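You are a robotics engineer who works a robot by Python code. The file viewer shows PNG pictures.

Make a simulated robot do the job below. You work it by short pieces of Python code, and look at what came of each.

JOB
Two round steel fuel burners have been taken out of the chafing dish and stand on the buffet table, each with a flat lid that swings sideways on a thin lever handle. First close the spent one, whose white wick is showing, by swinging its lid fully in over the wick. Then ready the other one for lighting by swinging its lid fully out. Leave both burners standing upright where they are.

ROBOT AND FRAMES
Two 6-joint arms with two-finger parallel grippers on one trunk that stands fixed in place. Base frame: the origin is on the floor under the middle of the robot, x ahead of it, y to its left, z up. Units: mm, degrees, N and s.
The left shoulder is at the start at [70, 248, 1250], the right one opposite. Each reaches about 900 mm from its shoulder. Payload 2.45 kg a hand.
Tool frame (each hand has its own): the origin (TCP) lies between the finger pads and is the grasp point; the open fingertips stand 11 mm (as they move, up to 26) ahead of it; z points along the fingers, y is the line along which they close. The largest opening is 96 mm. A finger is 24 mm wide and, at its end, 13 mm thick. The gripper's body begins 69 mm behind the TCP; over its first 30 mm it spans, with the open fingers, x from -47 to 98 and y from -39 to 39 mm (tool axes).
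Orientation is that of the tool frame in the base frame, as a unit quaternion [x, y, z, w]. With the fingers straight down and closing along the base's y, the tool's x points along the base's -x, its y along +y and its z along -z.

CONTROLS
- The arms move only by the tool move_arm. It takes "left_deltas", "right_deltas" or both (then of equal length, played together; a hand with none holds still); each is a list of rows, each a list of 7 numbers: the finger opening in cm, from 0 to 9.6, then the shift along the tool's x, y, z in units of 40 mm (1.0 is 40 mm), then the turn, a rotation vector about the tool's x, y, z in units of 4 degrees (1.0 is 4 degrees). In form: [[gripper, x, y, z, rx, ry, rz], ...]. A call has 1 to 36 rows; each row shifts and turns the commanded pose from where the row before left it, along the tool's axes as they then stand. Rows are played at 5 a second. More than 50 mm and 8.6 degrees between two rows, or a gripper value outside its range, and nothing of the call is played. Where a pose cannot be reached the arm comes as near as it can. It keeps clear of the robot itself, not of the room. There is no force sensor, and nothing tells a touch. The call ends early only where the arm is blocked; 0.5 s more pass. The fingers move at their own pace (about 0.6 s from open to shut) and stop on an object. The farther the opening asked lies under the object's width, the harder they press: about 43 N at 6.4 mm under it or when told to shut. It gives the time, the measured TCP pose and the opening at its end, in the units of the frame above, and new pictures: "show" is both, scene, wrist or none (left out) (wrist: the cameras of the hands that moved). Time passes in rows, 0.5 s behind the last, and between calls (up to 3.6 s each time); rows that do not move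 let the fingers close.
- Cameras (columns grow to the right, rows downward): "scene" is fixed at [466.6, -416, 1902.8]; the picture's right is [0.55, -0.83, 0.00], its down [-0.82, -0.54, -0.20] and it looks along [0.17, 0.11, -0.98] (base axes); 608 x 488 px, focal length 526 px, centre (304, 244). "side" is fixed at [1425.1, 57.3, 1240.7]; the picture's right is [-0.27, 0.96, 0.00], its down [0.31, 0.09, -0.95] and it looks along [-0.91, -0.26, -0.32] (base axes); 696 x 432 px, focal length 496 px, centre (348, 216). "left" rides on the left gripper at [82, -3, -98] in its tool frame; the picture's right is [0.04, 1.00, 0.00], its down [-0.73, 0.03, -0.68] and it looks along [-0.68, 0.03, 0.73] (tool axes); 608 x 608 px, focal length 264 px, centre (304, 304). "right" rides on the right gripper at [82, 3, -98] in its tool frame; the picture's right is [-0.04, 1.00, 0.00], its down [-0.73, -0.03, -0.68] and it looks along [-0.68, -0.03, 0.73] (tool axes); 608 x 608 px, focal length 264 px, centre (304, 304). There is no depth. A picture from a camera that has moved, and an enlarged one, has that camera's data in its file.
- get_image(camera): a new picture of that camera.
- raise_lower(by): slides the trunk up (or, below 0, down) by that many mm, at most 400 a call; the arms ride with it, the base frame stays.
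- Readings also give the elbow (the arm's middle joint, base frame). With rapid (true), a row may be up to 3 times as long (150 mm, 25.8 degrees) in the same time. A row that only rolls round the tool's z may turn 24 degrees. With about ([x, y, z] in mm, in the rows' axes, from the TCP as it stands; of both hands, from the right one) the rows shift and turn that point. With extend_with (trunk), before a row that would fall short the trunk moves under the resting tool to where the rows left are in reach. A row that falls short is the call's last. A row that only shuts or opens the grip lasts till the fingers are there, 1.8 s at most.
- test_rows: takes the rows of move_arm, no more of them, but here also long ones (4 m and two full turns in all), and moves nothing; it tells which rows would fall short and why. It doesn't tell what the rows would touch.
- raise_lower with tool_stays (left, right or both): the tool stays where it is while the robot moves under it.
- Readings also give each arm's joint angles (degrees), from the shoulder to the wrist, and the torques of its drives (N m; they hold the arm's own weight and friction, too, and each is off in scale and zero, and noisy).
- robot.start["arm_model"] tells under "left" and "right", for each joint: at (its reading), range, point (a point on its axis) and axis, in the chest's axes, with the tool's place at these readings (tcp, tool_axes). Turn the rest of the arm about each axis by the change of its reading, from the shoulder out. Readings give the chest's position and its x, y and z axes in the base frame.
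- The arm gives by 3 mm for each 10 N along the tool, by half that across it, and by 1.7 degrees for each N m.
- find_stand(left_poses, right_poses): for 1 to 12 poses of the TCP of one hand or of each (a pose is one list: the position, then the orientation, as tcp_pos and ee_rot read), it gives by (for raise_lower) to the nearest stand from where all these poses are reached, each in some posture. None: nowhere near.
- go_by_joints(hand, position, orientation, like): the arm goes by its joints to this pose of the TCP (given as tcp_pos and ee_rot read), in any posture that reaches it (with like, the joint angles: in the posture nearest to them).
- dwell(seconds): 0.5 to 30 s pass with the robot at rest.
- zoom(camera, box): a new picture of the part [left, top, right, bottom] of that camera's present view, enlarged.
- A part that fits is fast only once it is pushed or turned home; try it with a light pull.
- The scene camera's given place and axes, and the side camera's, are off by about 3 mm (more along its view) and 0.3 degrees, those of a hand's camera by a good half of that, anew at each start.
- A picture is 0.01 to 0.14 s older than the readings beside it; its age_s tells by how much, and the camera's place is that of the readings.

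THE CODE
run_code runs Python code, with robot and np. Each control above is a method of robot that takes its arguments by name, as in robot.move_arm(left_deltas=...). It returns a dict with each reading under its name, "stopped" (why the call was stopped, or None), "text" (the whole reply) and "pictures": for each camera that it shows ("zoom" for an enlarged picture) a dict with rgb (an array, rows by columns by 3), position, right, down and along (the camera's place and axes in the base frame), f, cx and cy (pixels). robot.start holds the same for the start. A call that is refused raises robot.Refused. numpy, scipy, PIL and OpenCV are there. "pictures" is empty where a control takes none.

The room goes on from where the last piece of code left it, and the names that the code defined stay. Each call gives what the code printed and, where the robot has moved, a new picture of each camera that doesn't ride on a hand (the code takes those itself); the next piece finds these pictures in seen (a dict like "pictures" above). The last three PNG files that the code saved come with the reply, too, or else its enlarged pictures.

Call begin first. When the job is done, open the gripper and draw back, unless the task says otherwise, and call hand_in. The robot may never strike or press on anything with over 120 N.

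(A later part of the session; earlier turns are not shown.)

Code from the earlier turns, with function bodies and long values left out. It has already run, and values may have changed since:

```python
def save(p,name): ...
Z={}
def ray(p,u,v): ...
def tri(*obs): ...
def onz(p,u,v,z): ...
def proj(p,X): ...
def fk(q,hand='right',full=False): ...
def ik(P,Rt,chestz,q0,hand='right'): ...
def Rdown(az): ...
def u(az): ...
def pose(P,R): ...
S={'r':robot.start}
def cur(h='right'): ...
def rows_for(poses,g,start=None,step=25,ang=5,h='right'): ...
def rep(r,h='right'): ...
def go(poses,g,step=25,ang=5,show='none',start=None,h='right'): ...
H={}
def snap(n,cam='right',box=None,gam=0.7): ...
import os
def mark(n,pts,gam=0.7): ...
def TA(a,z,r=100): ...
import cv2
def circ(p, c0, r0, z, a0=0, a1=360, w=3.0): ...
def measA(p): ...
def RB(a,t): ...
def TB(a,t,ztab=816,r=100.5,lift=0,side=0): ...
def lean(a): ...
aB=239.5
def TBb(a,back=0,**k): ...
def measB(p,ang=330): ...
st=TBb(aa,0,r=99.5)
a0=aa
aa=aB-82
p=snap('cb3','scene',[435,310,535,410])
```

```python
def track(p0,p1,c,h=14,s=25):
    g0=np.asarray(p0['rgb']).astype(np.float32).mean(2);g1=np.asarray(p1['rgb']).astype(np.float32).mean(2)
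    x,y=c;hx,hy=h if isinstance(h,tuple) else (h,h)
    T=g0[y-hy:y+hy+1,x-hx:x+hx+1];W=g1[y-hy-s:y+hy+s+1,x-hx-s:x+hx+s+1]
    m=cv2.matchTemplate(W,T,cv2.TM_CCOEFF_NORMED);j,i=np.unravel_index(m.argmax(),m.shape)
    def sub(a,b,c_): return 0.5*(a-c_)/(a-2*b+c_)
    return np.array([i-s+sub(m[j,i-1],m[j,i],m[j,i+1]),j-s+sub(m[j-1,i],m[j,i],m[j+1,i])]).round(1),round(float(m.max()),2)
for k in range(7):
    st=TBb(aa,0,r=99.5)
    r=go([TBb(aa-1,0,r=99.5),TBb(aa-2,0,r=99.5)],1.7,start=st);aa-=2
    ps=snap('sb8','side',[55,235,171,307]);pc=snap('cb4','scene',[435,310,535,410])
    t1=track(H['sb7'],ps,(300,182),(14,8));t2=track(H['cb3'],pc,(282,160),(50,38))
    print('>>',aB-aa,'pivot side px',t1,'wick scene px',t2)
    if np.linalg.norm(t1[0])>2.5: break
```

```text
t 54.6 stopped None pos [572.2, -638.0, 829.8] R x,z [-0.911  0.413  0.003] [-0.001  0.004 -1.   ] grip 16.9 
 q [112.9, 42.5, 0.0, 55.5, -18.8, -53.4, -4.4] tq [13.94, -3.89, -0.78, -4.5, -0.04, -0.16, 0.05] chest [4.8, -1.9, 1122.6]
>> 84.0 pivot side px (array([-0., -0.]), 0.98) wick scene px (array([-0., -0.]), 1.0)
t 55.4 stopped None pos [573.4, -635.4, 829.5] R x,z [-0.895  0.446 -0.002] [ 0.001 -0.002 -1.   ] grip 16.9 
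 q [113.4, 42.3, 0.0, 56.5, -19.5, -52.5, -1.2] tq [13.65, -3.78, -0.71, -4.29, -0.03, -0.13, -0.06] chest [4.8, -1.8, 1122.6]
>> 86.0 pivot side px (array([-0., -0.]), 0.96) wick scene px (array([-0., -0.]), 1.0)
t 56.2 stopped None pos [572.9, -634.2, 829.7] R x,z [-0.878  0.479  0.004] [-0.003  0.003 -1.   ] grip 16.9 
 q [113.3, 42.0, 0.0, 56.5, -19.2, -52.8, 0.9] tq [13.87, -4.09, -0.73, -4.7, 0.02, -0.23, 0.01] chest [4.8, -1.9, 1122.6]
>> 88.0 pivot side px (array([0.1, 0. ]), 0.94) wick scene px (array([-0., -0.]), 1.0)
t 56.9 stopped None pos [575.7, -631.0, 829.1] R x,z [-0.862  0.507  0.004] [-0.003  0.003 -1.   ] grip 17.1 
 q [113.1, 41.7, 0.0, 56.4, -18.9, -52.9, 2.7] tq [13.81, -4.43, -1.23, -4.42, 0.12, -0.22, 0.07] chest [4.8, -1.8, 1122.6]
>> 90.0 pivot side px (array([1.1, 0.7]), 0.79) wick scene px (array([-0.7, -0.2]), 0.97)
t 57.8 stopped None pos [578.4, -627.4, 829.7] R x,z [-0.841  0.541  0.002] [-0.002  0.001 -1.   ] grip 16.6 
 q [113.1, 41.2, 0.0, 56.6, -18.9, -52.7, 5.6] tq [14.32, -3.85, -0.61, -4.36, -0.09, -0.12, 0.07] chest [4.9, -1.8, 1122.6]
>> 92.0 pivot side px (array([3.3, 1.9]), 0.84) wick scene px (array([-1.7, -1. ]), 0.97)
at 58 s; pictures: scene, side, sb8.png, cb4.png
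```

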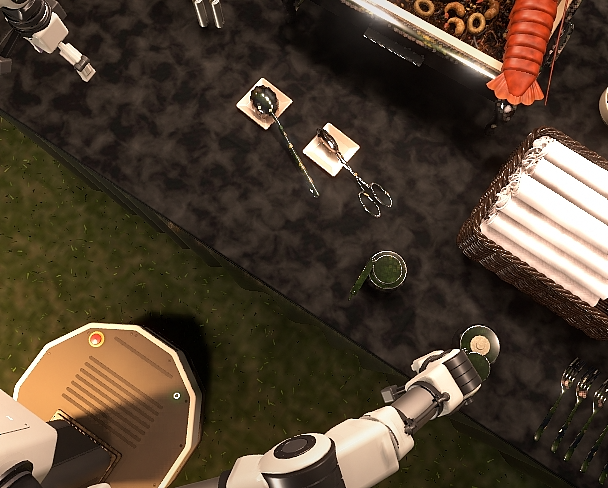

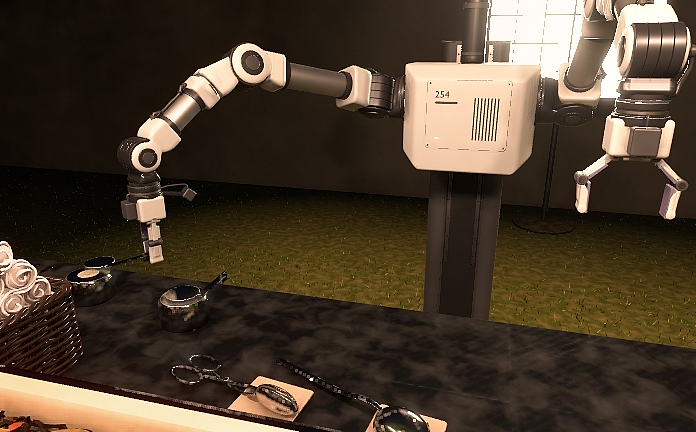

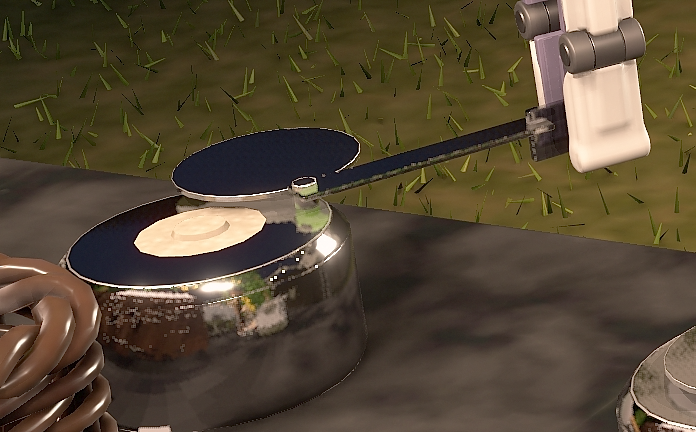

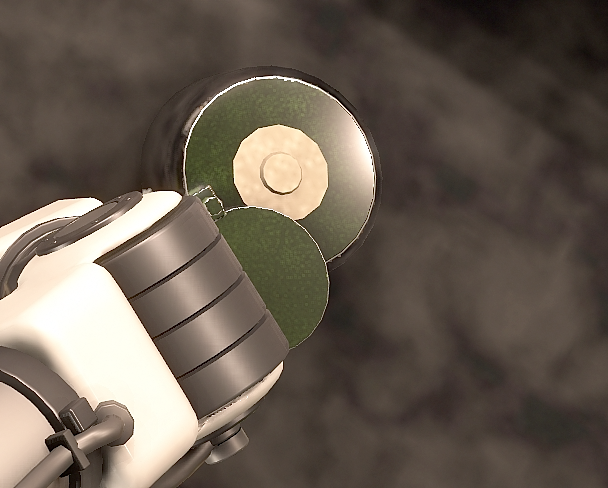

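```python
st=TBb(aa,0,r=99.5)
r=go([st,st],3.2,start=st)
r=go([TBb(aa,85,r=99.5)],3.2,start=st,step=12)
r=go([([470,-520,1000],Rdown(180))],9.6)
pa=snap('fa','scene',[320,220,420,320]);pb=snap('fb','scene',[430,310,530,410]);snap('fs','side',[50,230,270,350])
def ang(v): return np.degrees(np.arctan2(v[1],v[0]))
print('A now',measA(pa))
z0=Z['a'];c=circ(z0,onz(z0,388.5,243,812),39.5,812,-110,80)[0];l=circ(z0,onz(z0,286,267,817),29.7,817)[0];pv=onz(z0,323,196,819.8)[:2]
print('A start: open by',(ang(c-pv)-ang(l-pv))%360,c)
```

```text
t 58.6 stopped None pos [578.0, -626.3, 828.9] R x,z [-0.845  0.534  0.004] [-0.003  0.003 -1.   ] grip 31.9 
 q [113.1, 41.2, 0.0, 56.6, -18.8, -52.8, 5.1] tq [14.03, -3.64, -1.0, -4.5, -0.04, -0.14, 0.0] chest [4.8, -1.8, 1122.6]
t 60.8 stopped None pos [576.4, -628.5, 915.5] R x,z [-0.845  0.534  0.004] [-0.003  0.003 -1.   ] grip 31.9 
 q [124.5, 42.4, 0.0, 59.2, -25.9, -60.4, 8.8] tq [13.01, -6.16, -0.88, -4.93, 0.03, -0.28, -0.04] chest [4.7, -1.9, 1122.6]
t 62.8 stopped None pos [471.7, -519.7, 1000.0] R x,z [-1.     0.004 -0.   ] [-0.    -0.008 -1.   ] grip 96.1 
 q [159.9, 50.9, 0.0, 101.4, -55.3, -62.9, 10.2] tq [8.62, -8.93, -0.68, -2.82, -0.02, -0.17, 0.0] chest [4.6, -1.8, 1122.6]
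A now ((array([ 707.08, -466.05]), np.float64(39.65), 64), (array([ 707.58, -466.09]), np.float64(29.75), 64))
A start: open by 83.92183234797263 [ 707.07 -465.77]
at 63 s; pictures: scene, side, fa.png, fb.png, fs.png
```

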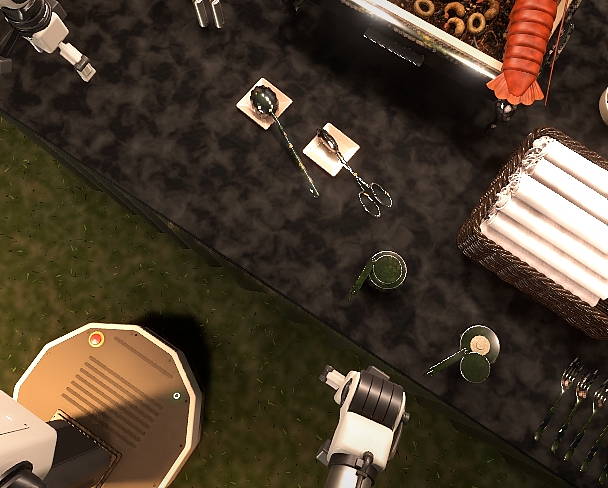

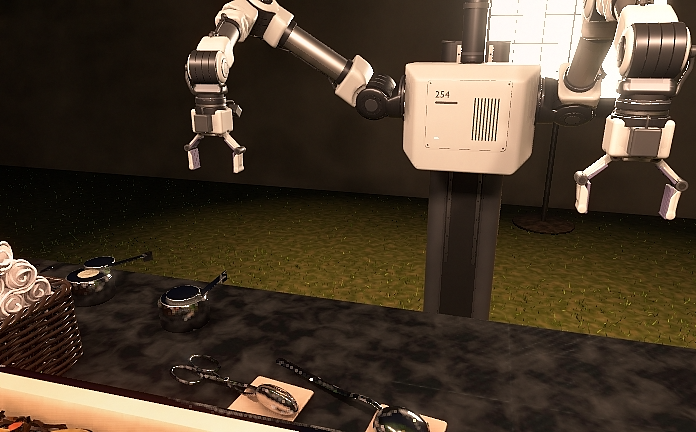

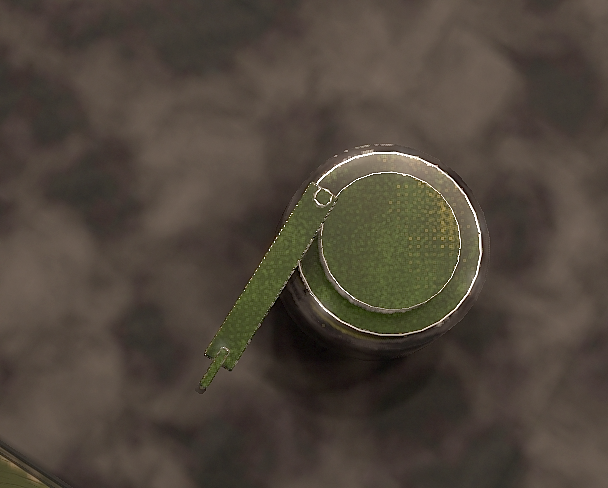

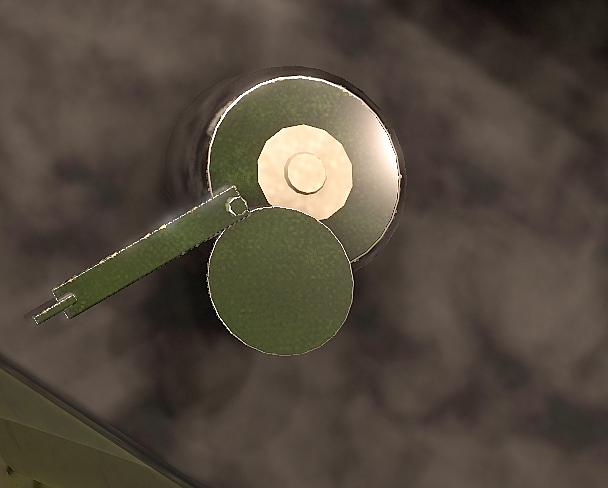

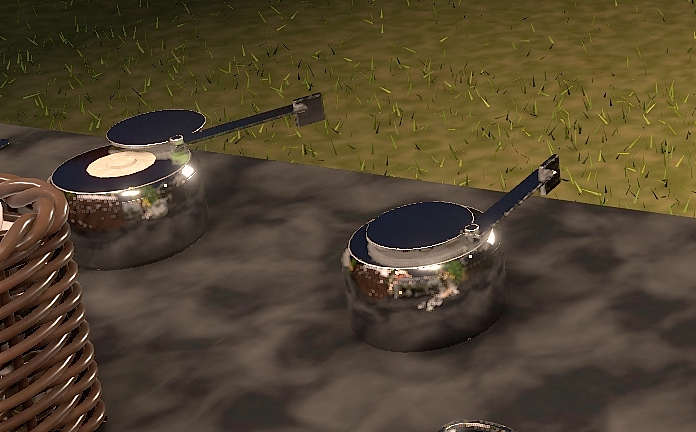

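```python
r=robot.dwell(seconds=2);S['r']=r
pb=snap('fb','scene',[430,310,530,410])
c=circ(pb,onz(pb,305,174,812),39.6,812,-40,120);l=circ(pb,onz(pb,280,281,817),29.7,817);pv=onz(pb,237,206,819.8)[:2]
z0=Z['b'];c0=circ(z0,onz(z0,283,175,812),39.6,812,-40,120);l0=circ(z0,onz(z0,287,174,817),29.7,817);pv0=onz(z0,218,212,819.8)[:2]
print(c,c0,l,l0)
print('B open now',(ang(c[0]-pv)-ang(l[0]-pv)+180)%360-180,'at start',(ang(c0[0]-pv0)-ang(l0[0]-pv0)+180)%360-180)
print('B shift',np.linalg.norm(c[0]-c0[0]),'turn',ang(c[0]-pv)-ang(c0[0]-pv0))
```

```text
(array([ 678.89, -704.81]), np.float64(39.29), 54) (array([ 678.96, -705.72]), np.float64(39.19), 53) (array([ 634.6 , -717.47]), np.float64(29.8), 111) (array([ 679.08, -706.78]), np.float64(29.78), 96)
B open now 84.95668149205261 at start 1.4757263062200252
B shift 0.9126883367284563 turn -4.063325980397714
at 65 s; pictures: scene, side, fb.png
```

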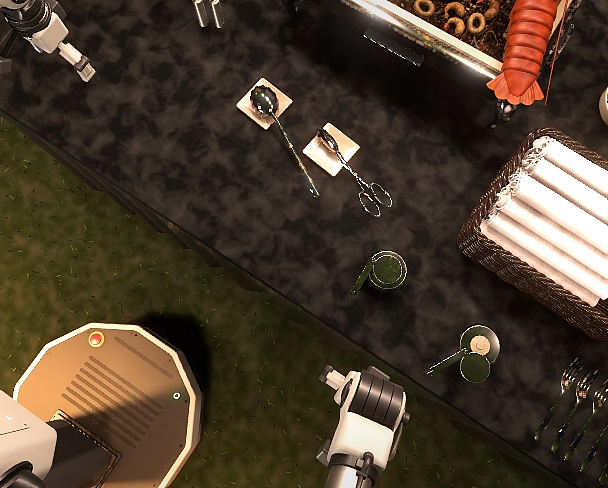

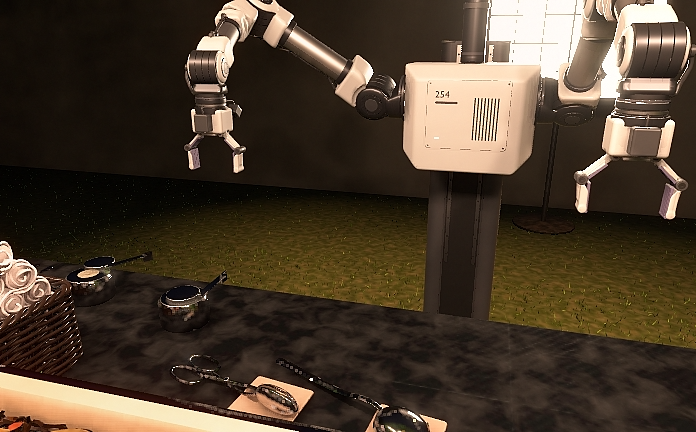

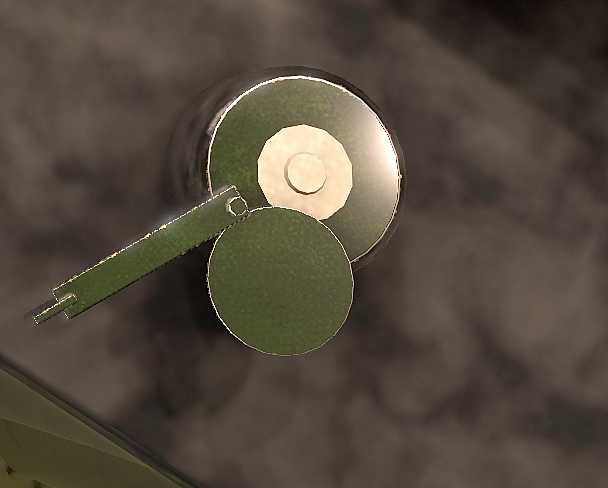

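Request:
hand_in()

```text
Handed in.
```

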